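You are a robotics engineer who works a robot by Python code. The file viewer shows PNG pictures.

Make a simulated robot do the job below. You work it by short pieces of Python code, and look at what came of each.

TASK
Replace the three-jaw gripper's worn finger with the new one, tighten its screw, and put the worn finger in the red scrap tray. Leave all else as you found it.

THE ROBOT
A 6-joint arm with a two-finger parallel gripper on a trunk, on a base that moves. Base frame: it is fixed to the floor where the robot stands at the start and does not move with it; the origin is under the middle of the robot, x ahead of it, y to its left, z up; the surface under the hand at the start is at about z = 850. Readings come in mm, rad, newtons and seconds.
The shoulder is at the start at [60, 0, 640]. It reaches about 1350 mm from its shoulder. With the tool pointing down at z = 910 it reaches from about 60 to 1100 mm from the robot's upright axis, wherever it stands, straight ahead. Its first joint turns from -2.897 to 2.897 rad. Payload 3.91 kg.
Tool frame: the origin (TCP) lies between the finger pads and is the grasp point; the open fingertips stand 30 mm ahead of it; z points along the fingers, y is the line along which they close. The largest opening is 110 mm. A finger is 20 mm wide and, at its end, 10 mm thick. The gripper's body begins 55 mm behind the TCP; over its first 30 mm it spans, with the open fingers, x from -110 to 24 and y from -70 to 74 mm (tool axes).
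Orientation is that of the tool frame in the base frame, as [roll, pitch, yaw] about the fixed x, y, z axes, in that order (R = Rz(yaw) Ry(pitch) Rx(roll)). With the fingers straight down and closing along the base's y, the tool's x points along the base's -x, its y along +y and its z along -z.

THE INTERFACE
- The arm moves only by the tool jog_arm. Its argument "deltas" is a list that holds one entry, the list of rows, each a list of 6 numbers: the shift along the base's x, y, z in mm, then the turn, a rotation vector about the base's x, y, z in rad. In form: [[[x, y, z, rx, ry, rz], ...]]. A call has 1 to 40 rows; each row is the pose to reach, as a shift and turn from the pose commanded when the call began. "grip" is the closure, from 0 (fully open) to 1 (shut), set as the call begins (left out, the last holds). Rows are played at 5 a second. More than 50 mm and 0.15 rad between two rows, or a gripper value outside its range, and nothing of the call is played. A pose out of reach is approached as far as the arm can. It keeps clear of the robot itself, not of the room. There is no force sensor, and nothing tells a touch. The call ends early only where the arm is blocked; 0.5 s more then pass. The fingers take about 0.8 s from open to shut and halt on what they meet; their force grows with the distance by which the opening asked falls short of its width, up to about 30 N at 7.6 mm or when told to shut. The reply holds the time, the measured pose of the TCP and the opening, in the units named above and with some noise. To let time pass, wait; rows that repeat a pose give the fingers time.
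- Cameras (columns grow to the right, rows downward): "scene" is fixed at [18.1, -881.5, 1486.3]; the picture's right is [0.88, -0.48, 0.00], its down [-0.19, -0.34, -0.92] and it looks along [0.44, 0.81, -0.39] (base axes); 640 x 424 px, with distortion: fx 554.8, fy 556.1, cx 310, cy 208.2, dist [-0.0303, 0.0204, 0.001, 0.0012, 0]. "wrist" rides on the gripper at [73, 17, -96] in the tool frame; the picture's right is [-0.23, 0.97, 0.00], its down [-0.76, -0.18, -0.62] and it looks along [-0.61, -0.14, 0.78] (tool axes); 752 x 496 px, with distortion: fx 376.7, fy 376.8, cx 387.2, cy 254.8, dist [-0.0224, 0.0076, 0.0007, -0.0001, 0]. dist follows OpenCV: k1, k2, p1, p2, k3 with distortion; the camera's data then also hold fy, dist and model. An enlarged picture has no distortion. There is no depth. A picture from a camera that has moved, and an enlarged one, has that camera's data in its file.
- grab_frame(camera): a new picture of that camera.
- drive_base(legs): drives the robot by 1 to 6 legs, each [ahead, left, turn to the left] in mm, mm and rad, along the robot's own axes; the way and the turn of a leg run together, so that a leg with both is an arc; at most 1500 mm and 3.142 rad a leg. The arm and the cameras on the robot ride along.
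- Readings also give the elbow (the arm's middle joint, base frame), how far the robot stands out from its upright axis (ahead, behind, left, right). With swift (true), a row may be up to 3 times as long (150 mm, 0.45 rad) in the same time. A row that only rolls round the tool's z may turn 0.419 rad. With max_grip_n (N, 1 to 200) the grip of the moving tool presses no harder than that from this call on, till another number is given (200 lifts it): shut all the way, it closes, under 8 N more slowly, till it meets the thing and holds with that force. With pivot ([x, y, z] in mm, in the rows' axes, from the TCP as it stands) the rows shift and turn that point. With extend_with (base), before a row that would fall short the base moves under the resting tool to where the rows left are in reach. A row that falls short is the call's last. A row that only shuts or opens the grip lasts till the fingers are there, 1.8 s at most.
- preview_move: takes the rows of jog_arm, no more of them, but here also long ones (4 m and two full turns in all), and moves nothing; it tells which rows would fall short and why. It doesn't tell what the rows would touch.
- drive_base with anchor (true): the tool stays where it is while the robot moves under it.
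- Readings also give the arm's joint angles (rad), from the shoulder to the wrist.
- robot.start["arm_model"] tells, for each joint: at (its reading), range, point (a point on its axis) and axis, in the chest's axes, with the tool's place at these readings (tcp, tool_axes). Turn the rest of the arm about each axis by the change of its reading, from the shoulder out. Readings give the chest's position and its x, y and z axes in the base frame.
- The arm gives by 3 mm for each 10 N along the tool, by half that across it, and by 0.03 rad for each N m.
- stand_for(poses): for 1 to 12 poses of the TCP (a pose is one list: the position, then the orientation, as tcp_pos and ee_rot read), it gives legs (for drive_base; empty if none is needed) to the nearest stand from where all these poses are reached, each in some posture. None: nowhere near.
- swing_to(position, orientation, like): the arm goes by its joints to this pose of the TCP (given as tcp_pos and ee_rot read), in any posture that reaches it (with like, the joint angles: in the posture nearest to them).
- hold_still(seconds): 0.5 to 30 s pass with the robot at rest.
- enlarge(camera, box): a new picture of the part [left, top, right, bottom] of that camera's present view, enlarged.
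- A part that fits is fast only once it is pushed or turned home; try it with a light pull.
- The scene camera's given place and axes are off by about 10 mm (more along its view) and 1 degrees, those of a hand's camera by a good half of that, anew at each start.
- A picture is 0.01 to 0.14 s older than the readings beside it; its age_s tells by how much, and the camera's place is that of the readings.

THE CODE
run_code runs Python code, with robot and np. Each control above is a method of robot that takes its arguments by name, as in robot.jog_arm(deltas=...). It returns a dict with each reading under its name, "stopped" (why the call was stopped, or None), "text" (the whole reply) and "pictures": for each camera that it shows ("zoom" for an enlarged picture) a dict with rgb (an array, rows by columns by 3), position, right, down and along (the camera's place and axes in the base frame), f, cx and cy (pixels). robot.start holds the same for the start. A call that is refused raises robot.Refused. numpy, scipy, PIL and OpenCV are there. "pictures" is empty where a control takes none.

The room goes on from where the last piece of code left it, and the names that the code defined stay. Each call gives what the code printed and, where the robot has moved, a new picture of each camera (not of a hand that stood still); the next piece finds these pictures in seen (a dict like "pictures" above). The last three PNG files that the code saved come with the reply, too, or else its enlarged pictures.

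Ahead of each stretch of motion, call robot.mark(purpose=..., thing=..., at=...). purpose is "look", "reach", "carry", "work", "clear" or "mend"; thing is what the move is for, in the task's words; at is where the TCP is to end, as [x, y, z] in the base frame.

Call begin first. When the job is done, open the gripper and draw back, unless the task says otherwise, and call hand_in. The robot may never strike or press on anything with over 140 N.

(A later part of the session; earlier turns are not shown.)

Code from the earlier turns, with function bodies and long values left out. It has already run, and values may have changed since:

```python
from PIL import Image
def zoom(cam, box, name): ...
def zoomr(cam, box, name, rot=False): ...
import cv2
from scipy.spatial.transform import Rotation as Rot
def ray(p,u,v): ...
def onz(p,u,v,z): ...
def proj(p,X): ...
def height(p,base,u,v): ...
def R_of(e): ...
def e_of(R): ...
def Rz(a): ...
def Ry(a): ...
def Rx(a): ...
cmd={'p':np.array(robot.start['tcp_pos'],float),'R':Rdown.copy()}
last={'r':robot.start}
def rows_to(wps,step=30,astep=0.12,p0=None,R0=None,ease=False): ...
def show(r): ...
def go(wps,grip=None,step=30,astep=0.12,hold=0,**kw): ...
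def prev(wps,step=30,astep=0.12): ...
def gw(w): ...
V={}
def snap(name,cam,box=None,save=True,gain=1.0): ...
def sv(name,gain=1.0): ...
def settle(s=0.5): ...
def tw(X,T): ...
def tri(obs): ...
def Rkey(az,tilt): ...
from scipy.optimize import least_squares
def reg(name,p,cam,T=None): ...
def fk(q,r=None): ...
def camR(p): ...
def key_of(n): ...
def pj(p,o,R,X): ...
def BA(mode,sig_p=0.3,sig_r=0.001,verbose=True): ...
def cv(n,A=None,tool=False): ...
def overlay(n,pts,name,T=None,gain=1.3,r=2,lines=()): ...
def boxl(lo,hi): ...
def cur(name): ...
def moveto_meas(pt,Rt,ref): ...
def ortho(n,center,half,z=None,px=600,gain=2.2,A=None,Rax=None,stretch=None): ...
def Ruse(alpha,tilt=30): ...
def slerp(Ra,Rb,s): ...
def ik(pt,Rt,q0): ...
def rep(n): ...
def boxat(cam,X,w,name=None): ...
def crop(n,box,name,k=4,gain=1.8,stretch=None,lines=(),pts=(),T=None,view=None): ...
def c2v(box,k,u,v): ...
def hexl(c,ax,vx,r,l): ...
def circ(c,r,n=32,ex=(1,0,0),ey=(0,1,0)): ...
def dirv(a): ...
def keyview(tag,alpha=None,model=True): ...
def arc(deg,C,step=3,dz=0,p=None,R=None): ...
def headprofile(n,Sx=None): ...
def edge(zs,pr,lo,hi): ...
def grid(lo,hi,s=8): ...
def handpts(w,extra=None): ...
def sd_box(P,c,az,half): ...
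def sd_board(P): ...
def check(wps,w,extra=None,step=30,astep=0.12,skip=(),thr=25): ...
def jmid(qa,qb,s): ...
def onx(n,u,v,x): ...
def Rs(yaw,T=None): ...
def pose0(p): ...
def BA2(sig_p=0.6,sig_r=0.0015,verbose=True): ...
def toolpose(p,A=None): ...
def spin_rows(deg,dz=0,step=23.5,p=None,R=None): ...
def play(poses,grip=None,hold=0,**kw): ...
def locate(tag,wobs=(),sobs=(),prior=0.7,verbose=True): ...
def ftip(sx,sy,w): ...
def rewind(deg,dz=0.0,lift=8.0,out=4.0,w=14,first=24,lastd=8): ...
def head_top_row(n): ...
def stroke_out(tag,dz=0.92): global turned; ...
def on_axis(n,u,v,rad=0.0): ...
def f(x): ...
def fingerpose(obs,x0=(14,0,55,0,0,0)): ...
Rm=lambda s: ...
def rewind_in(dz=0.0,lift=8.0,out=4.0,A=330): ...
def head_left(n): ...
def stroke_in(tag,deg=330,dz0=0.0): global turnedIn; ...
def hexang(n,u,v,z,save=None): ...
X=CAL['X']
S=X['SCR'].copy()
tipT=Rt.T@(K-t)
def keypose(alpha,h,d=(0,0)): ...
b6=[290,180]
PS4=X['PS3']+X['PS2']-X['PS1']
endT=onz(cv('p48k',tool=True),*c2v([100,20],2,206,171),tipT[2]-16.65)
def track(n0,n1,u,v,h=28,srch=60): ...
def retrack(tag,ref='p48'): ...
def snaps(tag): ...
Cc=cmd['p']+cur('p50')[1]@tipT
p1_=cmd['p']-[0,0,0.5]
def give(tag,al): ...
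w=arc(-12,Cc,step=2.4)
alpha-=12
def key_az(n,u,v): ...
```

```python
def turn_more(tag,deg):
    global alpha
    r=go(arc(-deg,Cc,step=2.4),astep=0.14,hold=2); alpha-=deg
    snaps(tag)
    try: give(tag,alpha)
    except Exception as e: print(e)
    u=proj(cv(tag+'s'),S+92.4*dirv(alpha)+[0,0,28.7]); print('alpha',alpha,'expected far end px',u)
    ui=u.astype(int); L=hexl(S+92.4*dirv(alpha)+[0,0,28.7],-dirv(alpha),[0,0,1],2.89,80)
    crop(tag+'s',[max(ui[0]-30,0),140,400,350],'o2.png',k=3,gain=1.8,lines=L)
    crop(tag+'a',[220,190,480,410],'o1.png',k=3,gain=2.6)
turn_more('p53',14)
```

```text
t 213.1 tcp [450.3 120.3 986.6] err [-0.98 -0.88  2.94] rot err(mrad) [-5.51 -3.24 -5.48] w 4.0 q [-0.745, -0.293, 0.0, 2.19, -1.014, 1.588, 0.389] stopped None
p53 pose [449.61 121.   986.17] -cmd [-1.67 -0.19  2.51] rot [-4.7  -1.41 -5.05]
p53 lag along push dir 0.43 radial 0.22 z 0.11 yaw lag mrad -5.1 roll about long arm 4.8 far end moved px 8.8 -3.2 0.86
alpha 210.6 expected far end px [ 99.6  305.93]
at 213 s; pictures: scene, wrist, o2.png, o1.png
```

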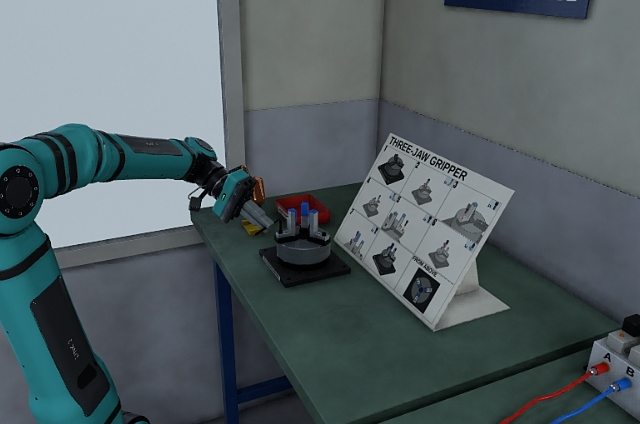

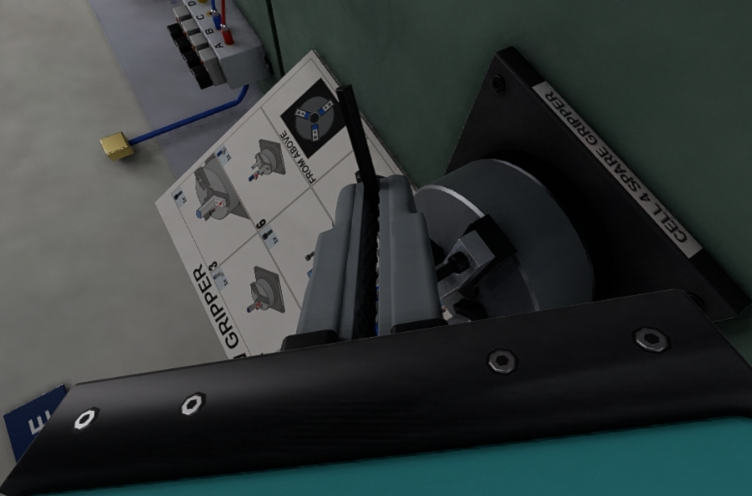

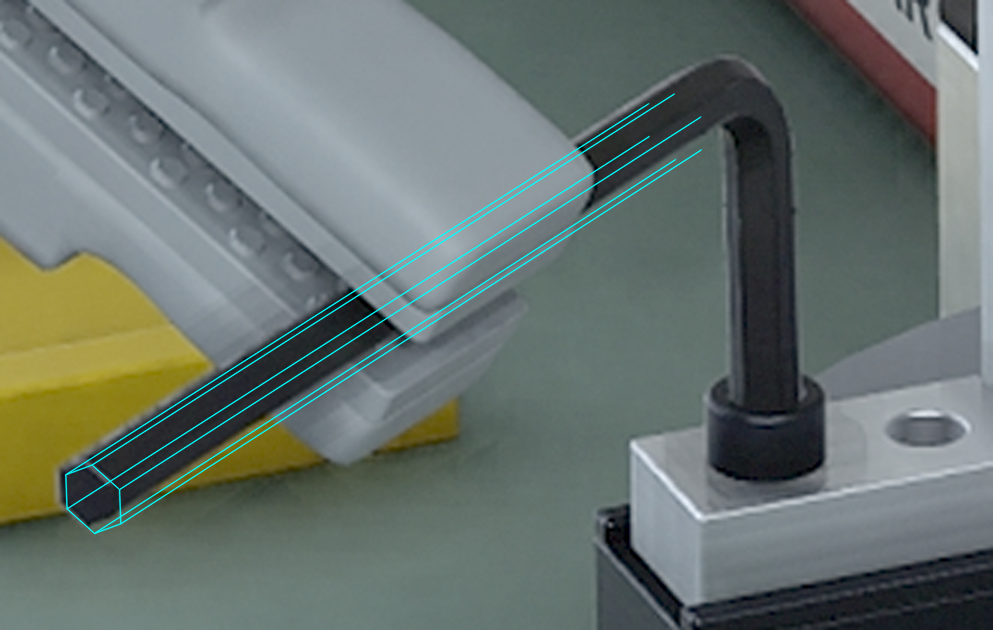

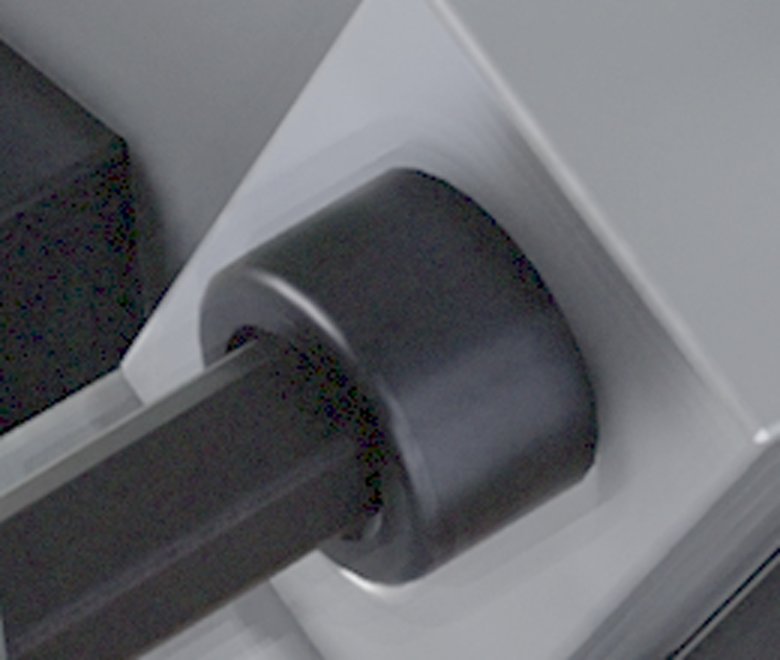

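```python
turn_more('p54',12)
Image.fromarray((255*(np.hstack([V[n]['rgb'][40:300,120:340] for n in('p50k','p53k','p54k')])/255.)**0.5).astype(np.uint8)).save('o3.png')
```

```text
t 214.5 tcp [448.9 131.6 986.4] err [-2.29 -0.48  2.74] rot err(mrad) [-3.2  -4.25  3.95] w 3.9 q [-0.737, -0.222, 0.0, 2.133, -0.939, 1.731, 0.506] stopped None
p54 pose [449.32 131.45 985.76] -cmd [-1.87 -0.63  2.1 ] rot [-2.83 -3.31  3.77]
p54 lag along push dir 0.83 radial 0.46 z -0.3 yaw lag mrad 3.8 roll about long arm 3.7 far end moved px 1.3 -1.6 0.94
alpha 198.6 expected far end px [ 36.58 283.84]
at 215 s; pictures: scene, wrist, o2.png, o1.png, o3.png
```

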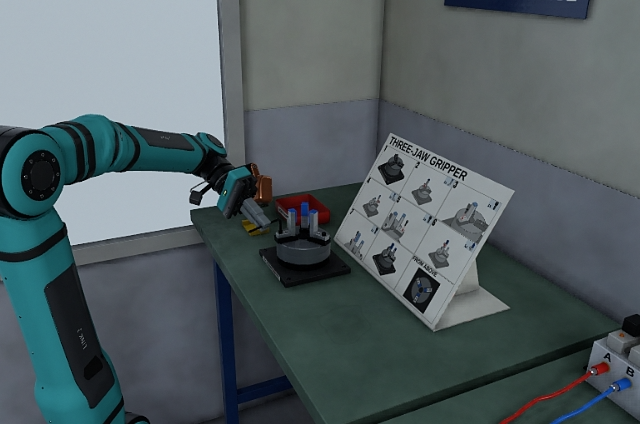

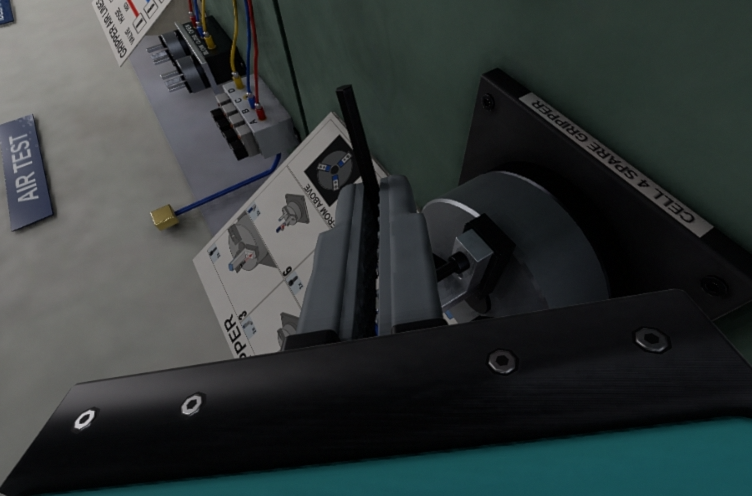

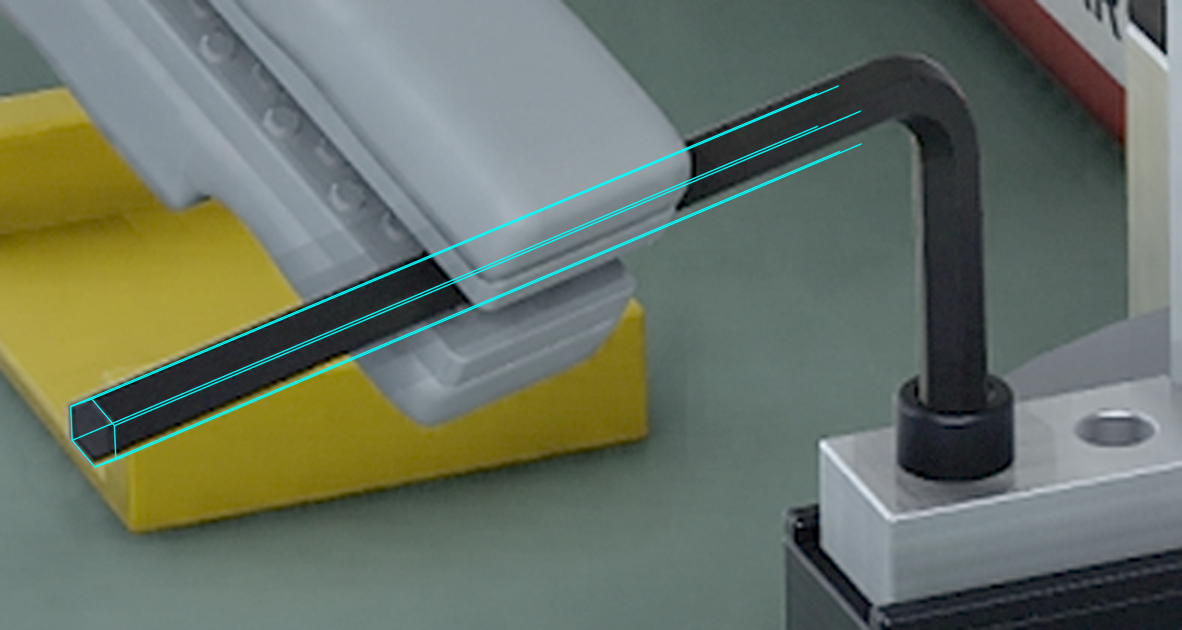

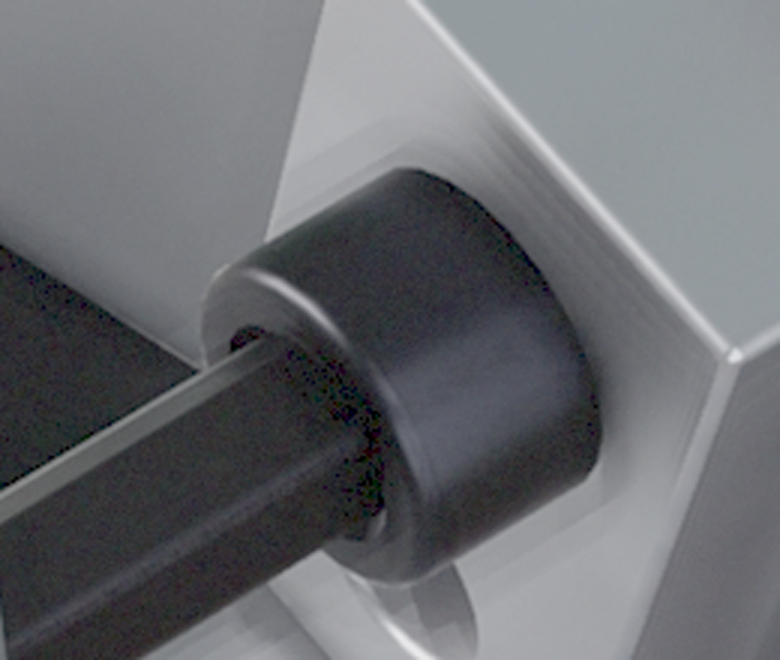

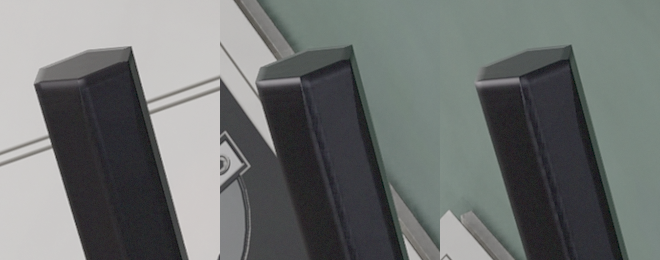

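```python
def rim(n):
    """height of the head's upper silhouette left and right of the key, in mm relative to S"""
    p=cv(n); g=np.sqrt(V[n]['rgb'].astype(np.float32).mean(2)); out=[]
    o,d=ray(p,*proj(p,S)); h=np.r_[d[:2],0]; h/=np.linalg.norm(h); sd=np.cross([0,0,1],h)
    zs=np.arange(-1.2,1.21,0.02)
    for sg in (1,-1):
        pr=0
        for a in np.radians(np.arange(46,60,2)):
            P=np.array([proj(p,S+4.7*(np.cos(a)*h+sg*np.sin(a)*sd)+[0,0,z]) for z in zs],np.float32)
            pr=pr+cv2.remap(g,P[None,:,0],P[None,:,1],cv2.INTER_CUBIC)[0]
        lo=pr[:35].min();hi=pr[-15:].mean(); k=np.argmax((pr>0.5*(lo+hi))&(zs>-0.6))
        out.append(np.interp(0.5*(lo+hi),pr[k-2:k+2],zs[k-2:k+2]))
    return np.round(out,3)
for n in ('s6a','p7s','p8s','p9s','p10s','p12s','p14s','p44s','p47s','p52s','p53s','p54s'):
    zs,pr=headprofile(n); m=(zs>-1.6)&(zs<0.6); w=np.clip(pr[m]-0.5*(pr[m].max()+pr[m].min()),0,None)
    print(n,rim(n),'bottom',round(edge(zs,pr,-7.0,-4.5),3),'highlight',round((zs[m]*w).sum()/w.sum(),3))
Image.fromarray(np.hstack([crop(n,[295,250,355,310],None,k=6,gain=2.0) for n in('p8s','p52s','p54s')])).save('o1.png')
```

```text
s6a [-0.15 -0.19] bottom -5.808 highlight -0.108
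p7s [-0.21 -0.1 ] bottom -5.793 highlight -0.009
p8s [-0.21 -0.18] bottom -5.764 highlight -0.077
p9s [-0.19 -0.17] bottom -5.735 highlight -0.049
p10s [-0.16 -0.05] bottom -5.75 highlight 0.014
p12s [-0.1   0.03] bottom -5.659 highlight 0.057
p14s [-0.02  0.21] bottom -5.66 highlight 0.054
p44s [-0.15 -0.03] bottom -5.751 highlight 0.031
p47s [-0.13 -0.2 ] bottom -5.793 highlight -0.071
p52s [-0.22 -0.2 ] bottom -5.76 highlight -0.081
p53s [-0.23 -0.21] bottom -5.766 highlight -0.112
p54s [-0.24 -0.19] bottom -5.766 highlight -0.131
at 215 s; pictures: o1.png
```

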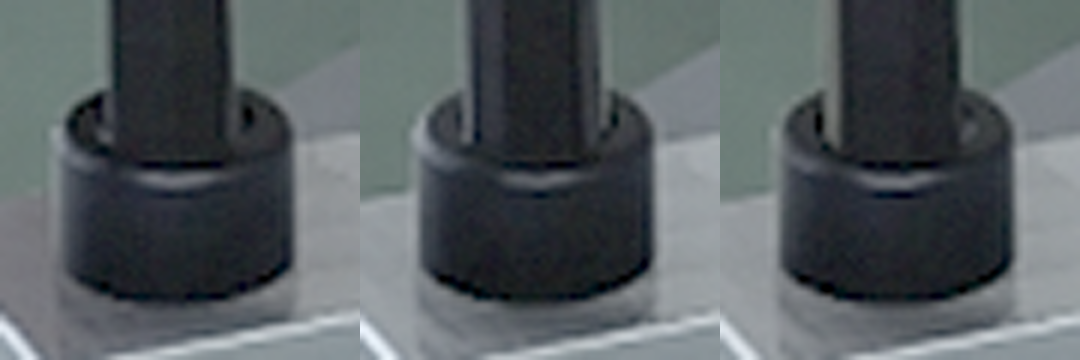

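```python
def turn_more(tag,deg):
    global alpha
    r=go(arc(-deg,Cc,step=2.2),astep=0.14,hold=3); alpha-=deg
    snaps(tag)
    try: give(tag,alpha)
    except Exception as e: print(e)
    snap(tag+'t','scene',[228,200,298,246],save=False)
    L=hexl(S+92.4*dirv(alpha)+[0,0,28.7],-dirv(alpha),[0,0,1],2.89,80)
    crop(tag+'t',[20,100,520,360],'o2.png',k=2,gain=1.8,lines=L)
    crop(tag+'a',[220,190,480,410],'o1.png',k=3,gain=2.6)
    zs,pr=headprofile(tag+'s'); m=(zs>-1.6)&(zs<0.6); w=np.clip(pr[m]-0.5*(pr[m].max()+pr[m].min()),0,None)
    print(rim(tag+'s'),'highlight',round((zs[m]*w).sum()/w.sum(),3))
    Image.fromarray((255*(np.hstack([V[n]['rgb'][40:300,120:340] for n in('p50k','p54k',tag+'k')])/255.)**0.5).astype(np.uint8)).save('o3.png')
robot.mark(purpose="work",thing="tighten the new finger's screw with the hex key",at=[float(x) for x in arc(-11,Cc)[-1][0]])
turn_more('p55',11)
```

```text
t 216.4 tcp [451.1 142.2 985.7] err [-2.    0.3   2.04] rot err(mrad) [-5.09 -2.68 -5.06] w 4.0 q [-0.714, -0.152, 0.0, 2.072, -0.853, 1.857, 0.62] stopped None
p55 pose [451.39 142.08 986.37] -cmd [-1.71  0.19  2.71] rot [-5.15 -1.86 -5.16]
p55 lag along push dir 0.11 radial 0.03 z 0.31 yaw lag mrad -5.2 roll about long arm 5.4 far end moved px 5.0 -1.9 0.95
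[-0.25 -0.18] highlight -0.169
at 216 s; pictures: scene, wrist, o2.png, o1.png, o3.png
```

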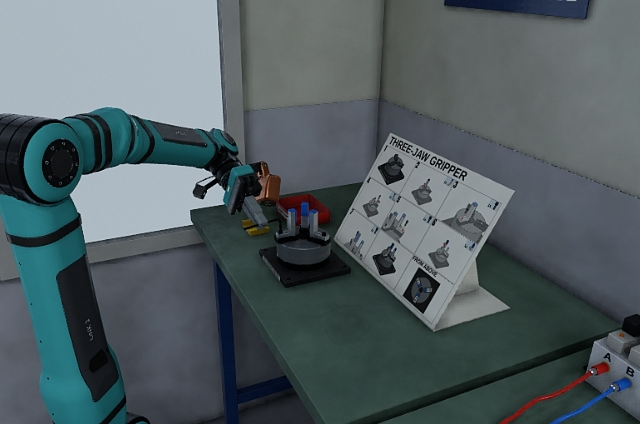

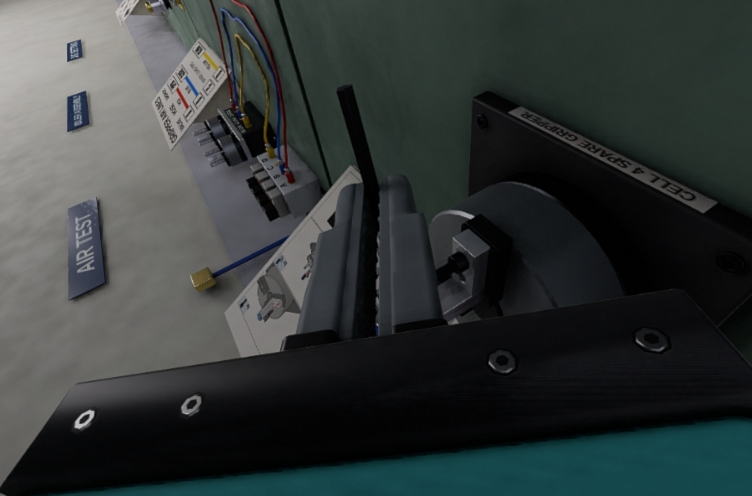

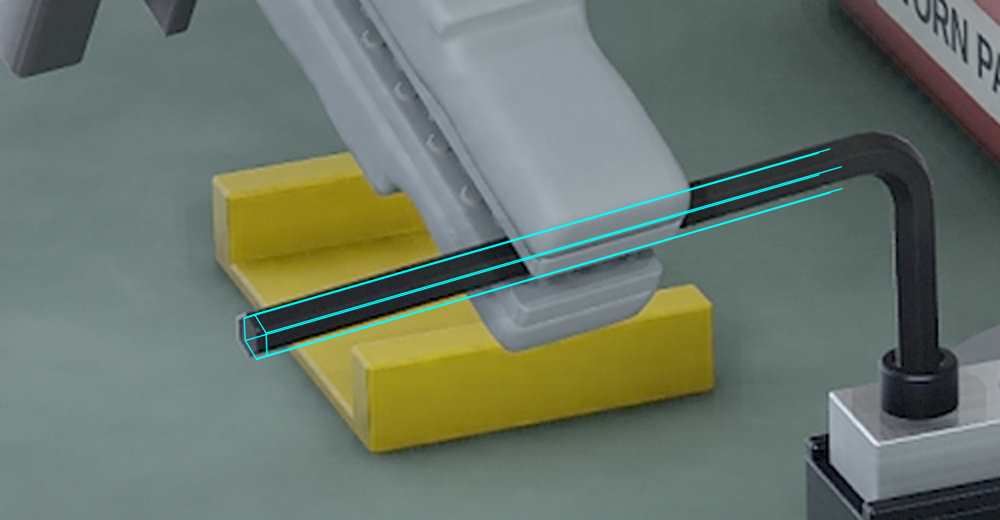

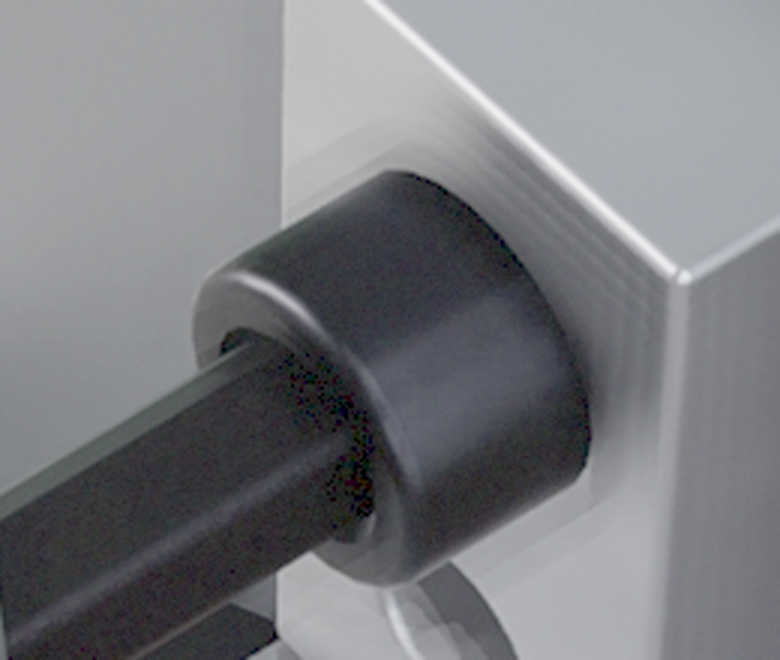

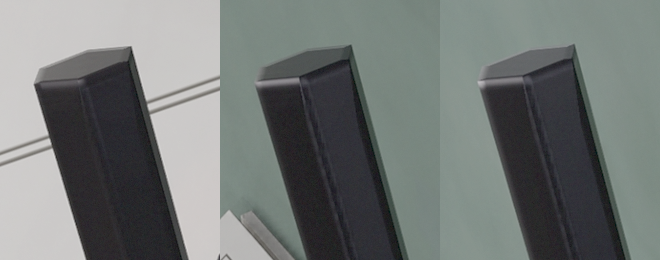

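```python
w=arc(-11,Cc,step=2.2); prev(w,astep=0.14); print(ik(w[-1][0],w[-1][1],last['r']['joint angles']))
turn_more('p56',11)
```

```text
5 every row is in reach
[-0.68 -0.08  0.    2.01 -0.76  1.95  0.73]
t 218.1 tcp [456.1 150.8 987. ] err [-0.75 -0.36  3.34] rot err(mrad) [-6.57 -2.6  -5.26] w 4.0 q [-0.682, -0.091, 0.0, 2.014, -0.763, 1.963, 0.731] stopped None
p56 pose [455.56 151.52 987.16] -cmd [-1.29  0.36  3.5 ] rot [-6.46 -1.26 -5.3 ]
p56 lag along push dir -0.09 radial -0.4 z 1.1 yaw lag mrad -5.3 roll about long arm 6.4 far end moved px 6.7 -2.2 0.96
[-0.25 -0.2 ] highlight -0.191
at 218 s; pictures: scene, wrist, o2.png, o1.png, o3.png
```

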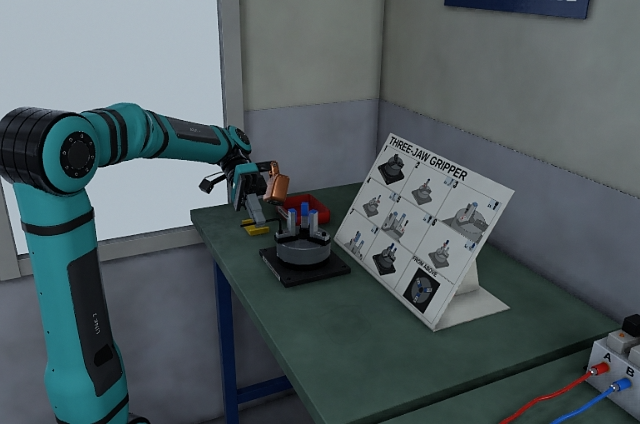

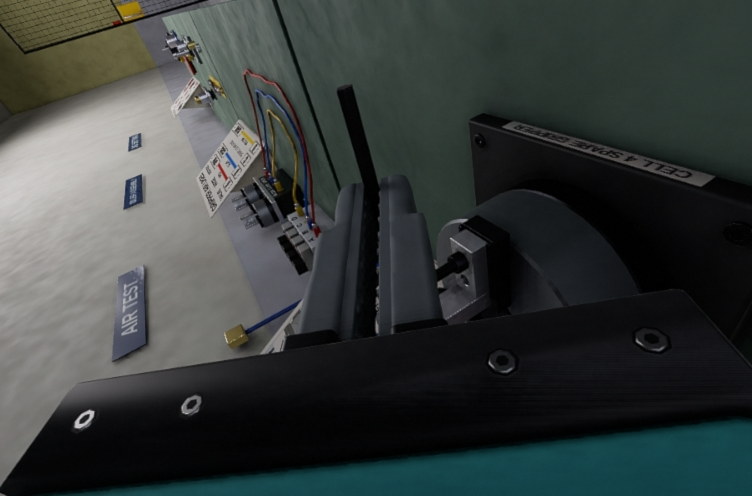

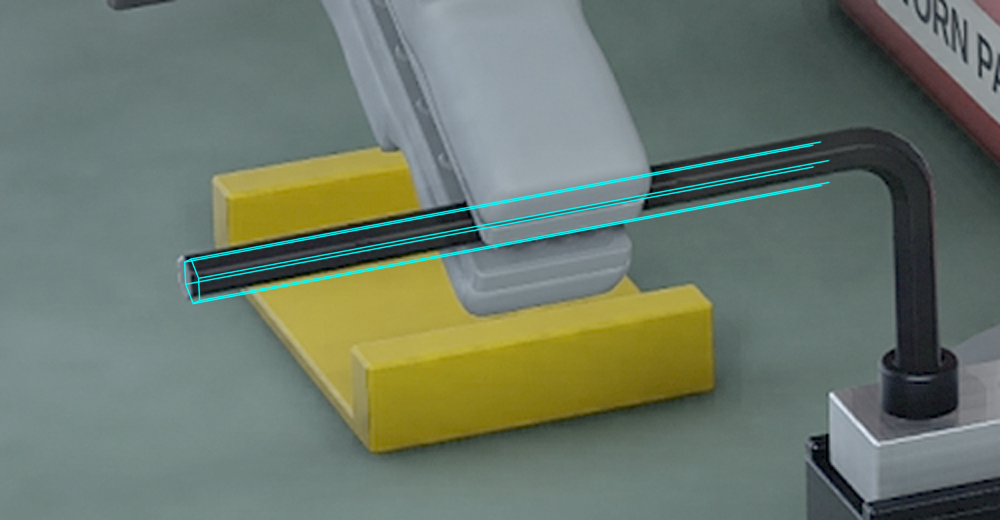

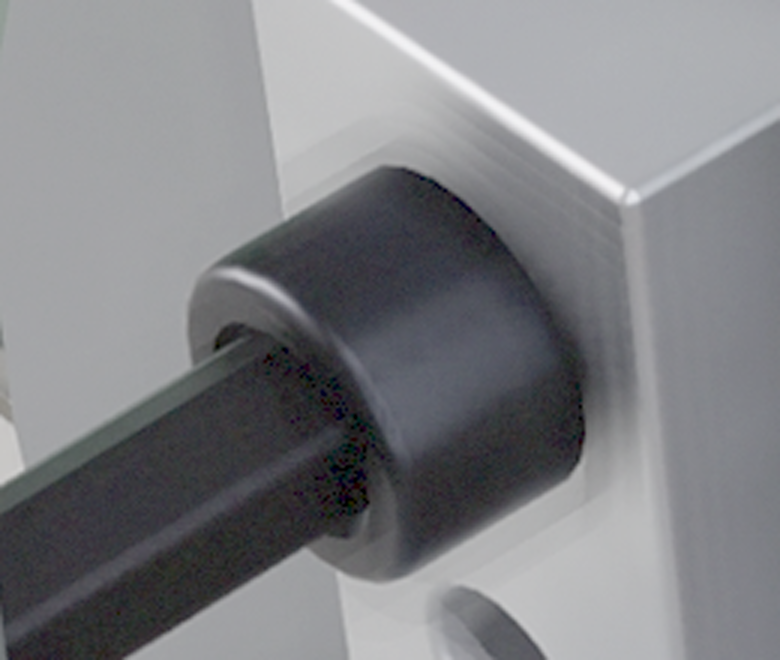

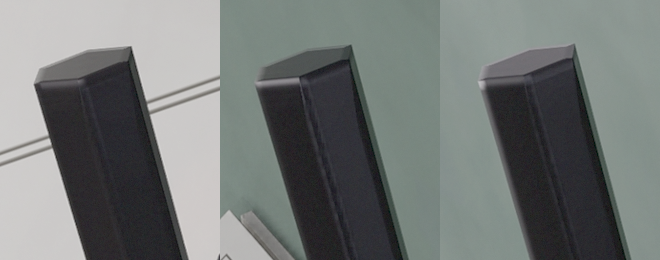

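```python
robot.mark(purpose="work",thing="reset the hex key by one flat",at=[float(x) for x in arc(64.2,Cc)[-1][0]])
w=arc(2.2,Cc); p,R=w[-1][0],w[-1][1]
w+=[(p+[0,0,3],R,3),(p+[0,0,8],R,2.5)]
w2=arc(62,Cc,step=7.8,p=p+[0,0,8],R=R,dz=2.5); w+=w2
w+=[(w2[-1][0]-[0,0,1.5],w2[-1][1]),(w2[-1][0]-[0,0,2.5],w2[-1][1])]
r=go(w,astep=0.14,hold=3); alpha+=64.2; print(alpha)
snaps('p57')
crop('p57a',[300,170,560,390],'o1.png',k=4,gain=2.6)
crop('p57s',[230,200,380,340],'o2.png',k=6,gain=2.0)
im=ortho('p57a',S,9,stretch=0.3,gain=1.6); Image.fromarray(im).save('o3.png')
```

```text
t 221.6 tcp [460.1  96.4 993.3] err [-1.17  0.48  1.64] rot err(mrad) [-4.76 -2.37  0.44] w 3.9 q [-0.646, -0.487, 0.0, 2.307, -1.11, 1.091, 0.019] stopped None
240.8
p57 pose [459.31  96.84 993.67] -cmd [-1.96  0.92  2.01] rot [-3.61 -1.45  1.99]
at 222 s; pictures: scene, wrist, o1.png, o2.png, o3.png
```

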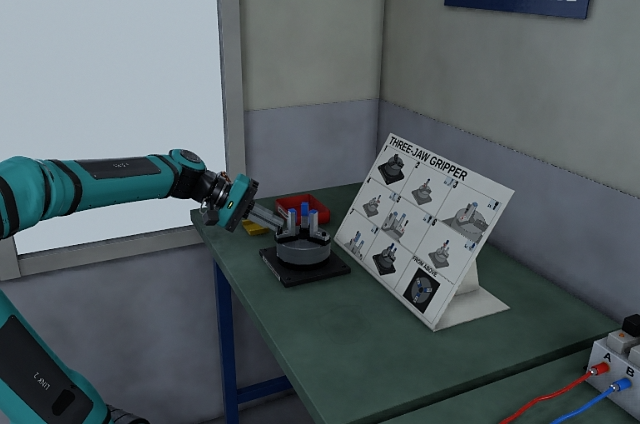

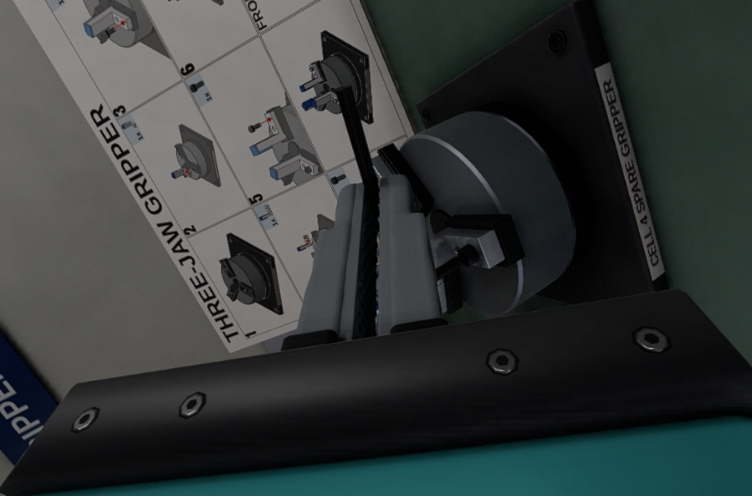

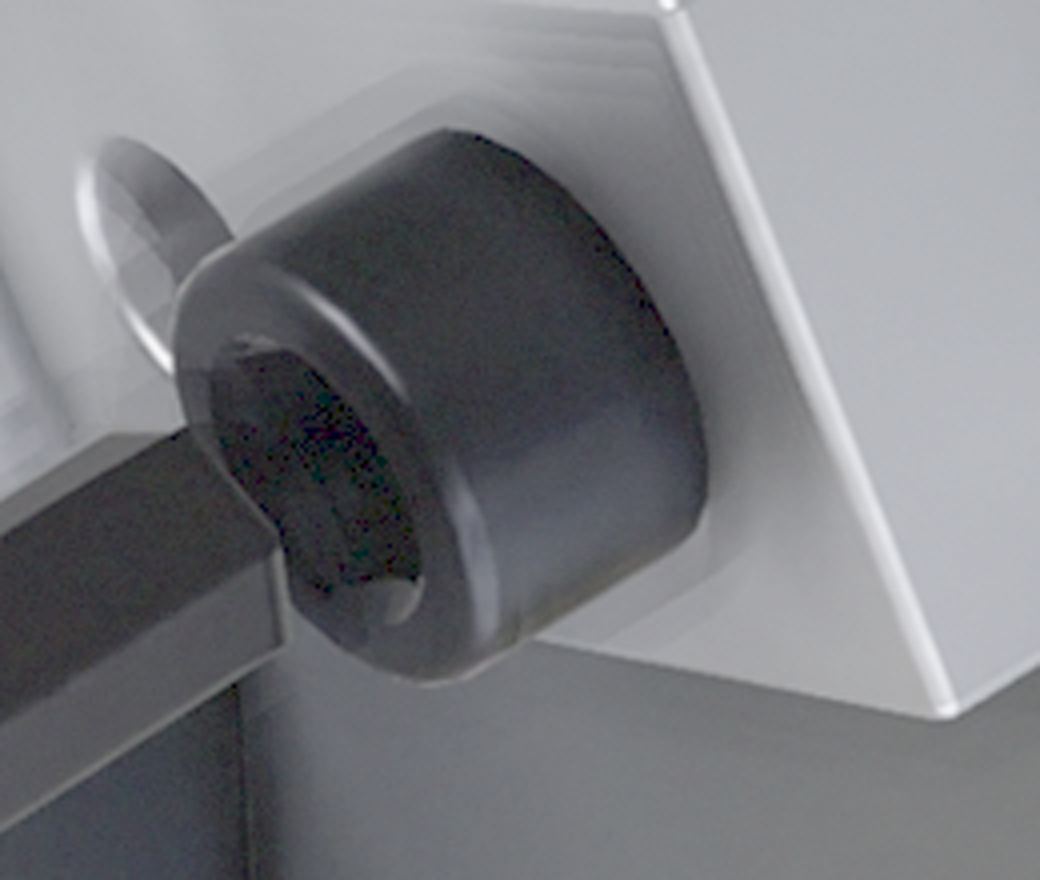

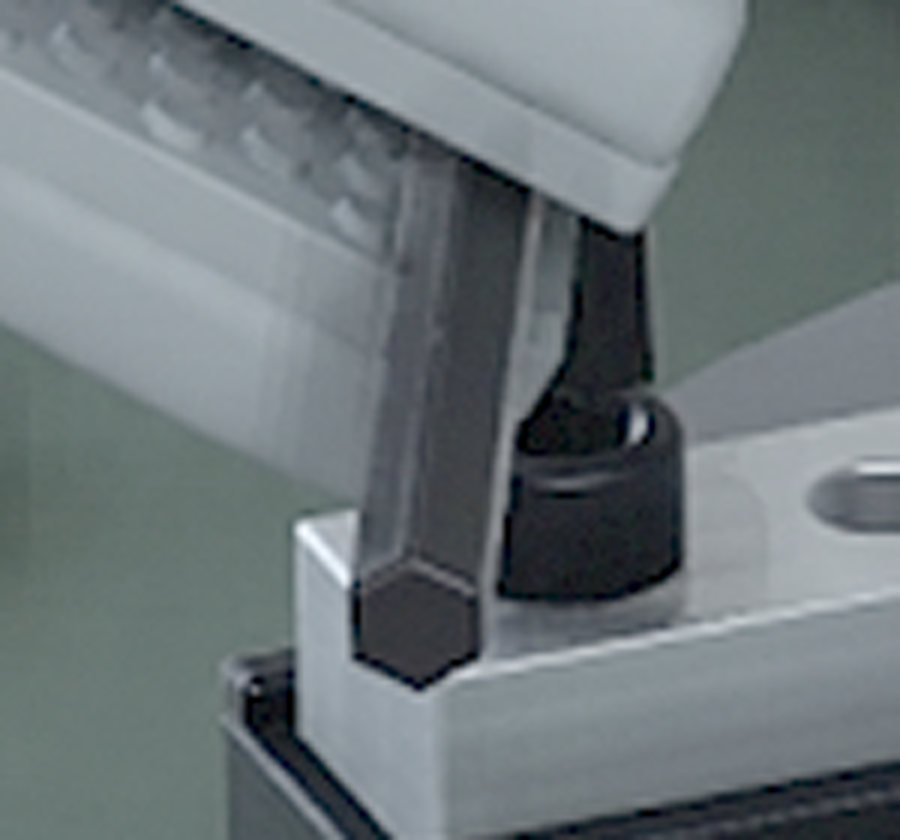

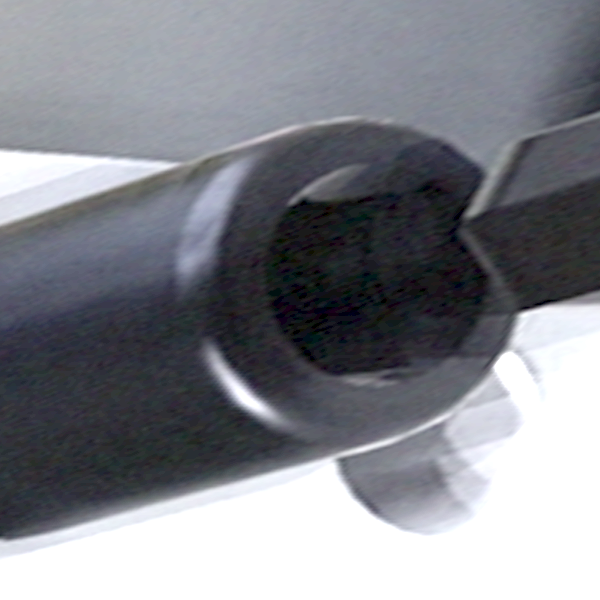

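```python
b=[300,170];b7=[230,200]
Sp=c2v(b,4,316,480); Kp=c2v(b,4,197.5,539)
snap('p57b','wrist',[495,0,620,83],save=False)
pp_=proj(cv('p57b'),X['PS3']).astype(int); pc_=proj(cv('p57c'),PS4).astype(int); print(pp_,pc_)
Image.fromarray(np.hstack([crop('p57b',[pp_[0]-110,pp_[1]-100,pp_[0]+110,pp_[1]+100],None,k=2,gain=2.6),crop('p57k',[100,20,320,220],None,k=2,gain=2.2)])).save('o2.png')
o,d=ray(cv('p57a',tool=True),*Kp); tp=o+d*((tipT-o)@d); print(tp)
sob=[('p57s',*c2v(b7,6,418,624),endT),('p57s',*c2v(b7,6,628,237),ftip(1,-1,3.9))]
t,Rt=locate('p57',[('p57a',*Sp,S-[0,0,0.15])],sob)
print('tip-S',t+Rt@tp-S, 'pred right edge',proj(cv('p57s'),t+Rt@tp+2.5*cv('p57s')['right']),c2v(b7,6,653,380))
```

```text
[374 250] [276 505]
[-46.77  27.57  41.5 ]
res [ 0.25  0.06 -0.17 -0.18 -0.17 -0.04]
p57 pose [459.54  96.77 992.34] -cmd [-1.73  0.85  0.68] rot [-3.48 -1.25  2.29]
tip-S [0.98 0.07 2.3 ] pred right edge [337.13 261.05] (338.4166666666667, 262.9166666666667)
at 222 s; pictures: o2.png
```

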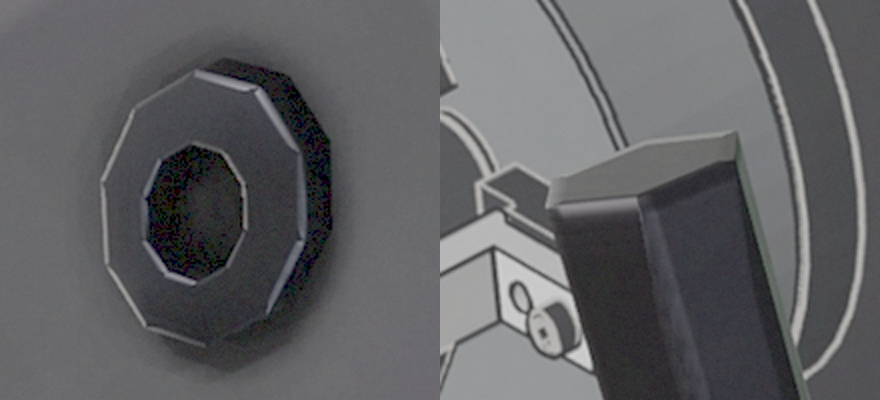

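```python
dtip=np.array([1.28,0.17,2.15]); tp=tp+0.39*d
tipW=cmd['p']+cmd['R']@tp
Q=Rot.from_rotvec(-np.radians(1.7)*dirv(alpha)).as_matrix()
Rn=Q@cmd['R']; pn=tipW-dtip+[0,0,0.7]-Rn@tp
r=go([(pn+[0,0,1.0],Rn,2),(pn,Rn,2)],hold=3)
snaps('p58')
crop('p58a',[270,170,530,390],'o1.png',k=4,gain=2.6)
crop('p58s',[230,200,380,340],'o2.png',k=6,gain=2.0);
```

```text
t 222.7 tcp [460.   96.3 992.5] err [-1.15  1.2   1.65] rot err(mrad) [-3.63 -0.34  2.44] w 3.9 q [-0.635, -0.487, 0.0, 2.297, -1.072, 1.086, -0.012] stopped None
p58 pose [459.92  96.46 992.32] -cmd [-1.23  1.36  1.47] rot [-3.33  0.33  3.25]
at 223 s; pictures: scene, wrist, o1.png, o2.png
```

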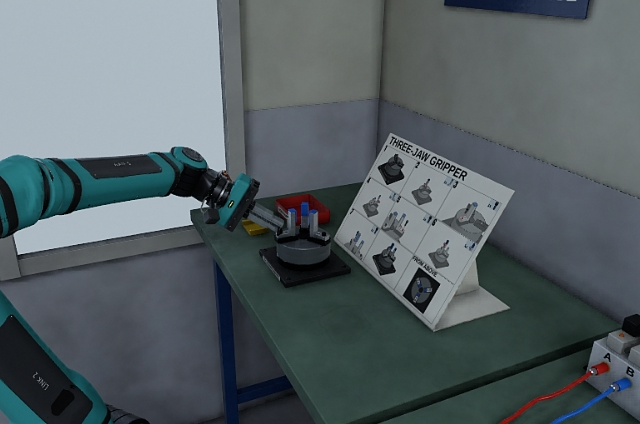

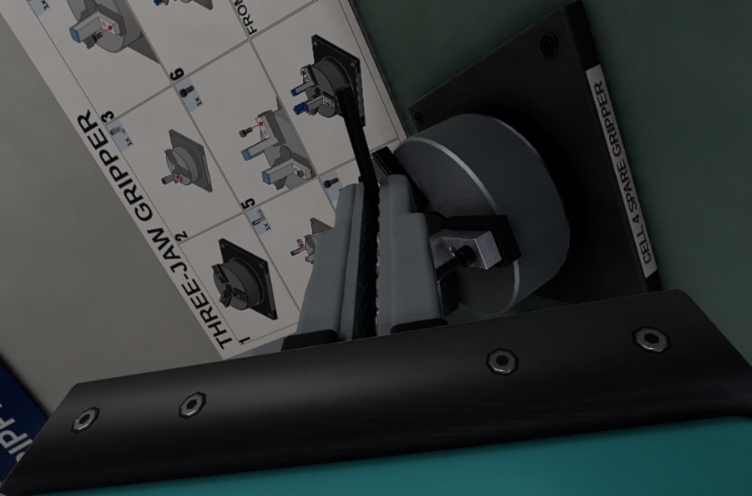

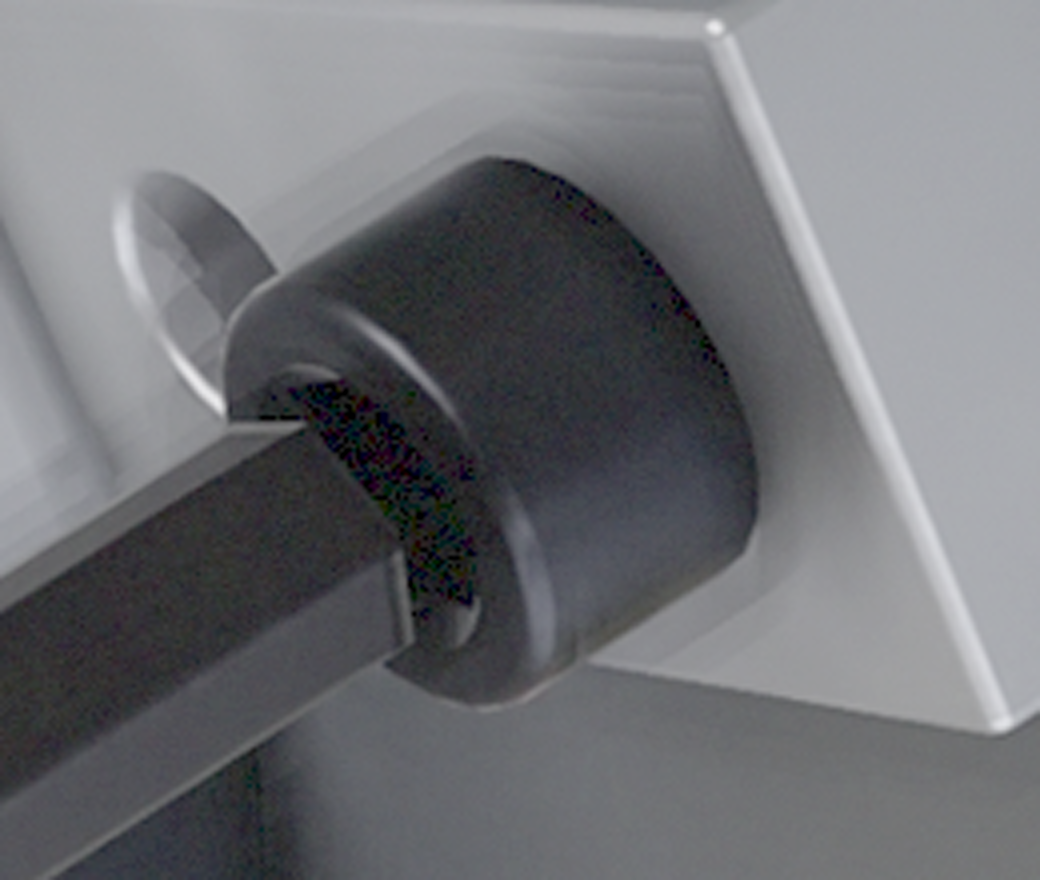

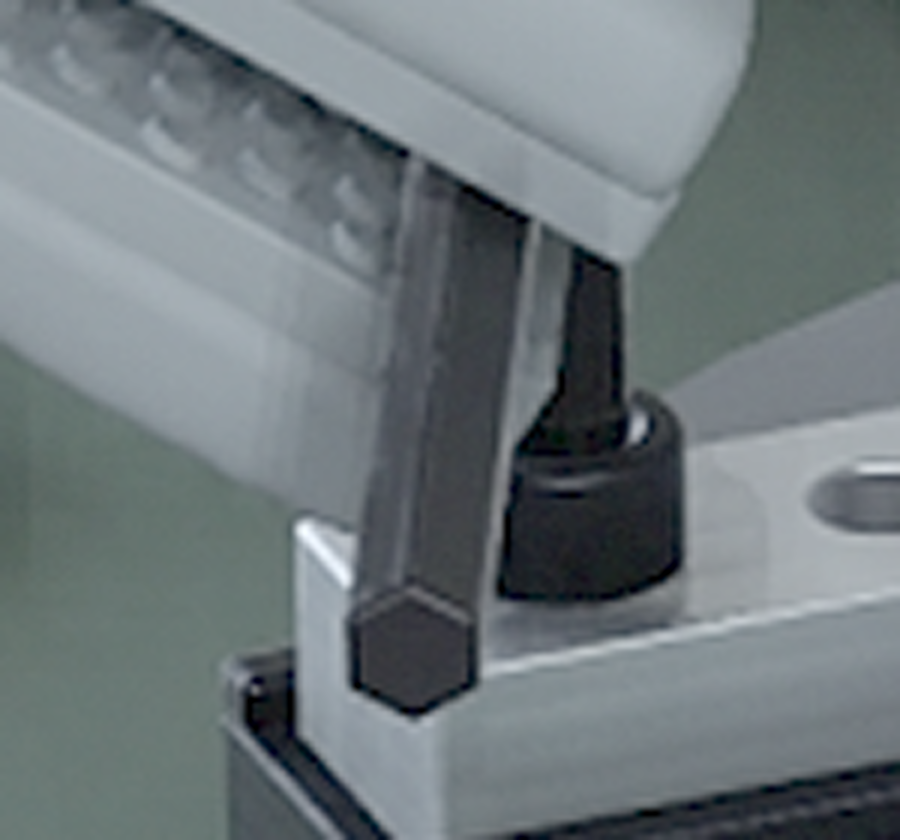

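```python
pp=cmd['p']-[0,0,5.6]
robot.mark(purpose="work",thing="tighten the new finger's screw with the hex key",at=[float(x) for x in pp])
r=go([(pp,cmd['R'],1.2)],hold=2)
snaps('p59')
u,v,q=track('p58a','p59a',270+600/4,170+250/4,h=35,srch=75); print('head moved px',u-420,v-232.5,q,'mm',np.hypot(u-420,v-232.5)/11.3)
assert np.hypot(u-420,v-232.5)/11.3>4.0
Cc=cmd['p']+cur('p59')[1]@tp; print(Cc)
turn_more('p60',20)
```

```text
t 224.2 tcp [458.   94.4 987. ] err [-3.15 -0.7   1.75] rot err(mrad) [-0.72 -5.4   2.43] w 4.0 q [-0.634, -0.487, 0.0, 2.307, -1.079, 1.077, 0.002] stopped None
p59 pose [458.54  95.55 987.47] -cmd [-2.61  0.46  2.21] rot [-1.09 -4.21  3.41]
head moved px -46.23572286963463 33.11071162670851 0.996305 mm 5.0326378530472535
[502.57 125.96 939.96]
t 227.0 tcp [452.7 110.8 987.3] err [-0.4  -0.32  2.05] rot err(mrad) [-3.93 -4.73  4.5 ] w 4.0 q [-0.723, -0.367, 0.0, 2.232, -1.042, 1.424, 0.258] stopped None
p60 pose [452.61 110.84 987.62] -cmd [-0.48 -0.28  2.36] rot [-3.4  -3.5   4.73]
p60 lag along push dir 1.24 radial -0.54 z -0.04 yaw lag mrad 4.7 roll about long arm 4.9 far end moved px -1.9 -4.7 0.95
[-0.25 -0.2 ] highlight -0.223
at 227 s; pictures: scene, wrist, o2.png, o1.png, o3.png
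```

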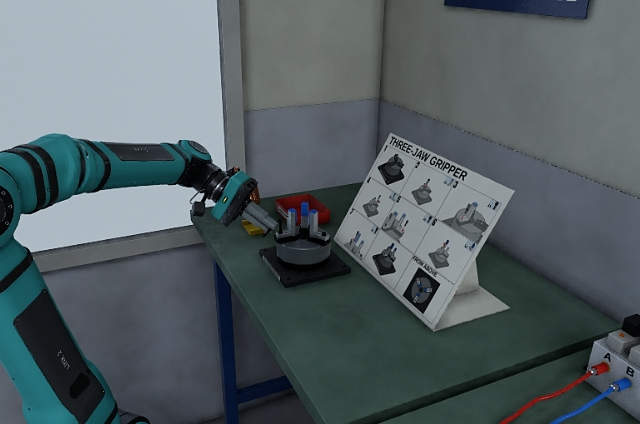

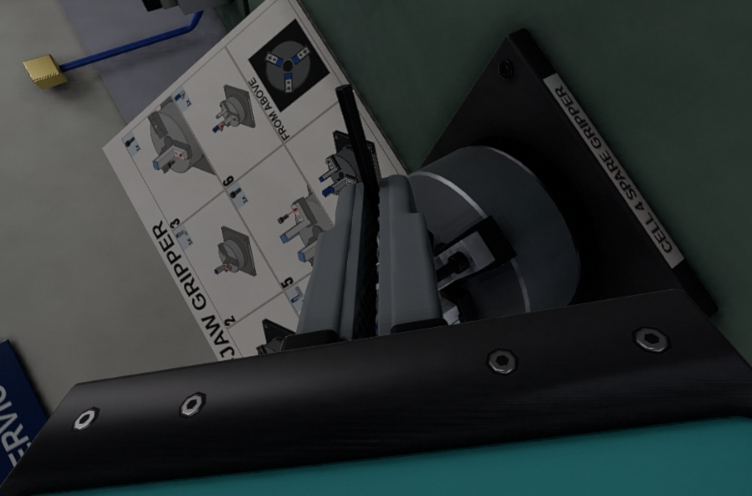

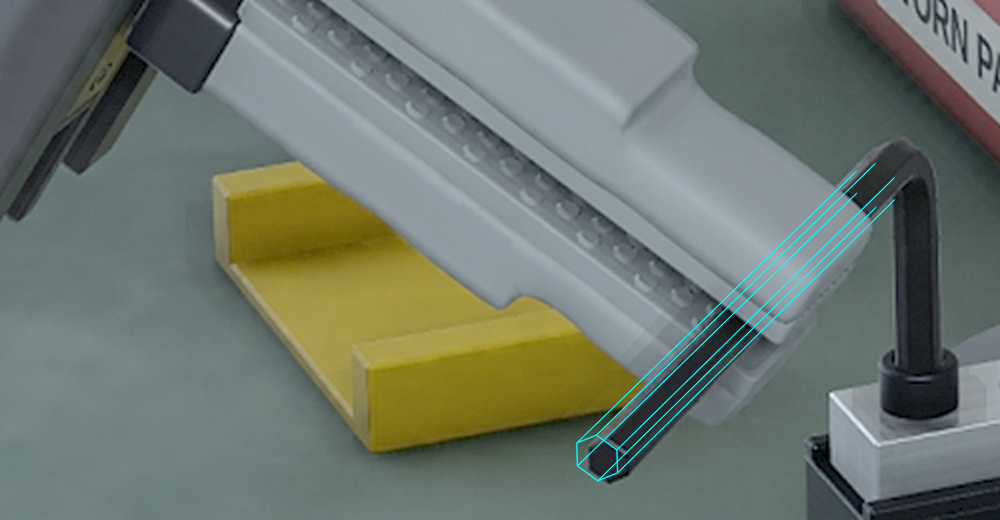

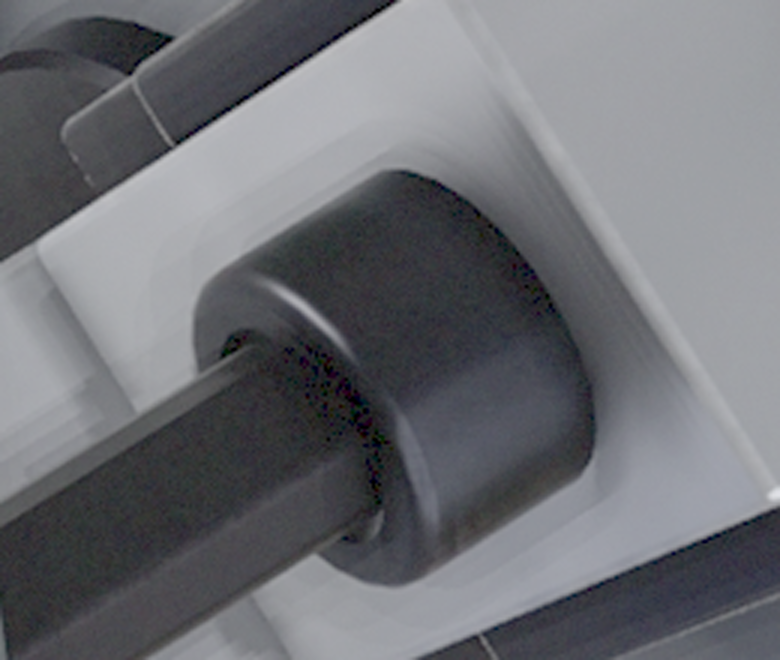

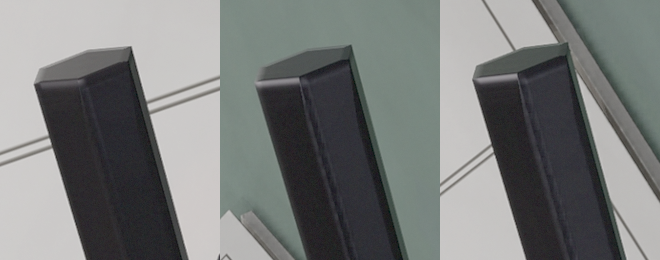

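```python
turn_more('p61',12)
```

```text
t 229.0 tcp [449.6 121.6 988.3] err [-1.49 -0.13  3.05] rot err(mrad) [-4.53 -0.21  3.94] w 3.9 q [-0.735, -0.288, 0.0, 2.175, -0.979, 1.593, 0.384] stopped None
p61 pose [449.66 121.58 987.91] -cmd [-1.44 -0.16  2.66] rot [-4.95  1.    3.48]
p61 lag along push dir 0.53 radial -0.01 z 0.26 yaw lag mrad 3.5 roll about long arm 3.9 far end moved px -0.2 -5.8 0.9
[-0.25 -0.22] highlight -0.231
at 229 s; pictures: scene, wrist, o2.png, o1.png, o3.png
```

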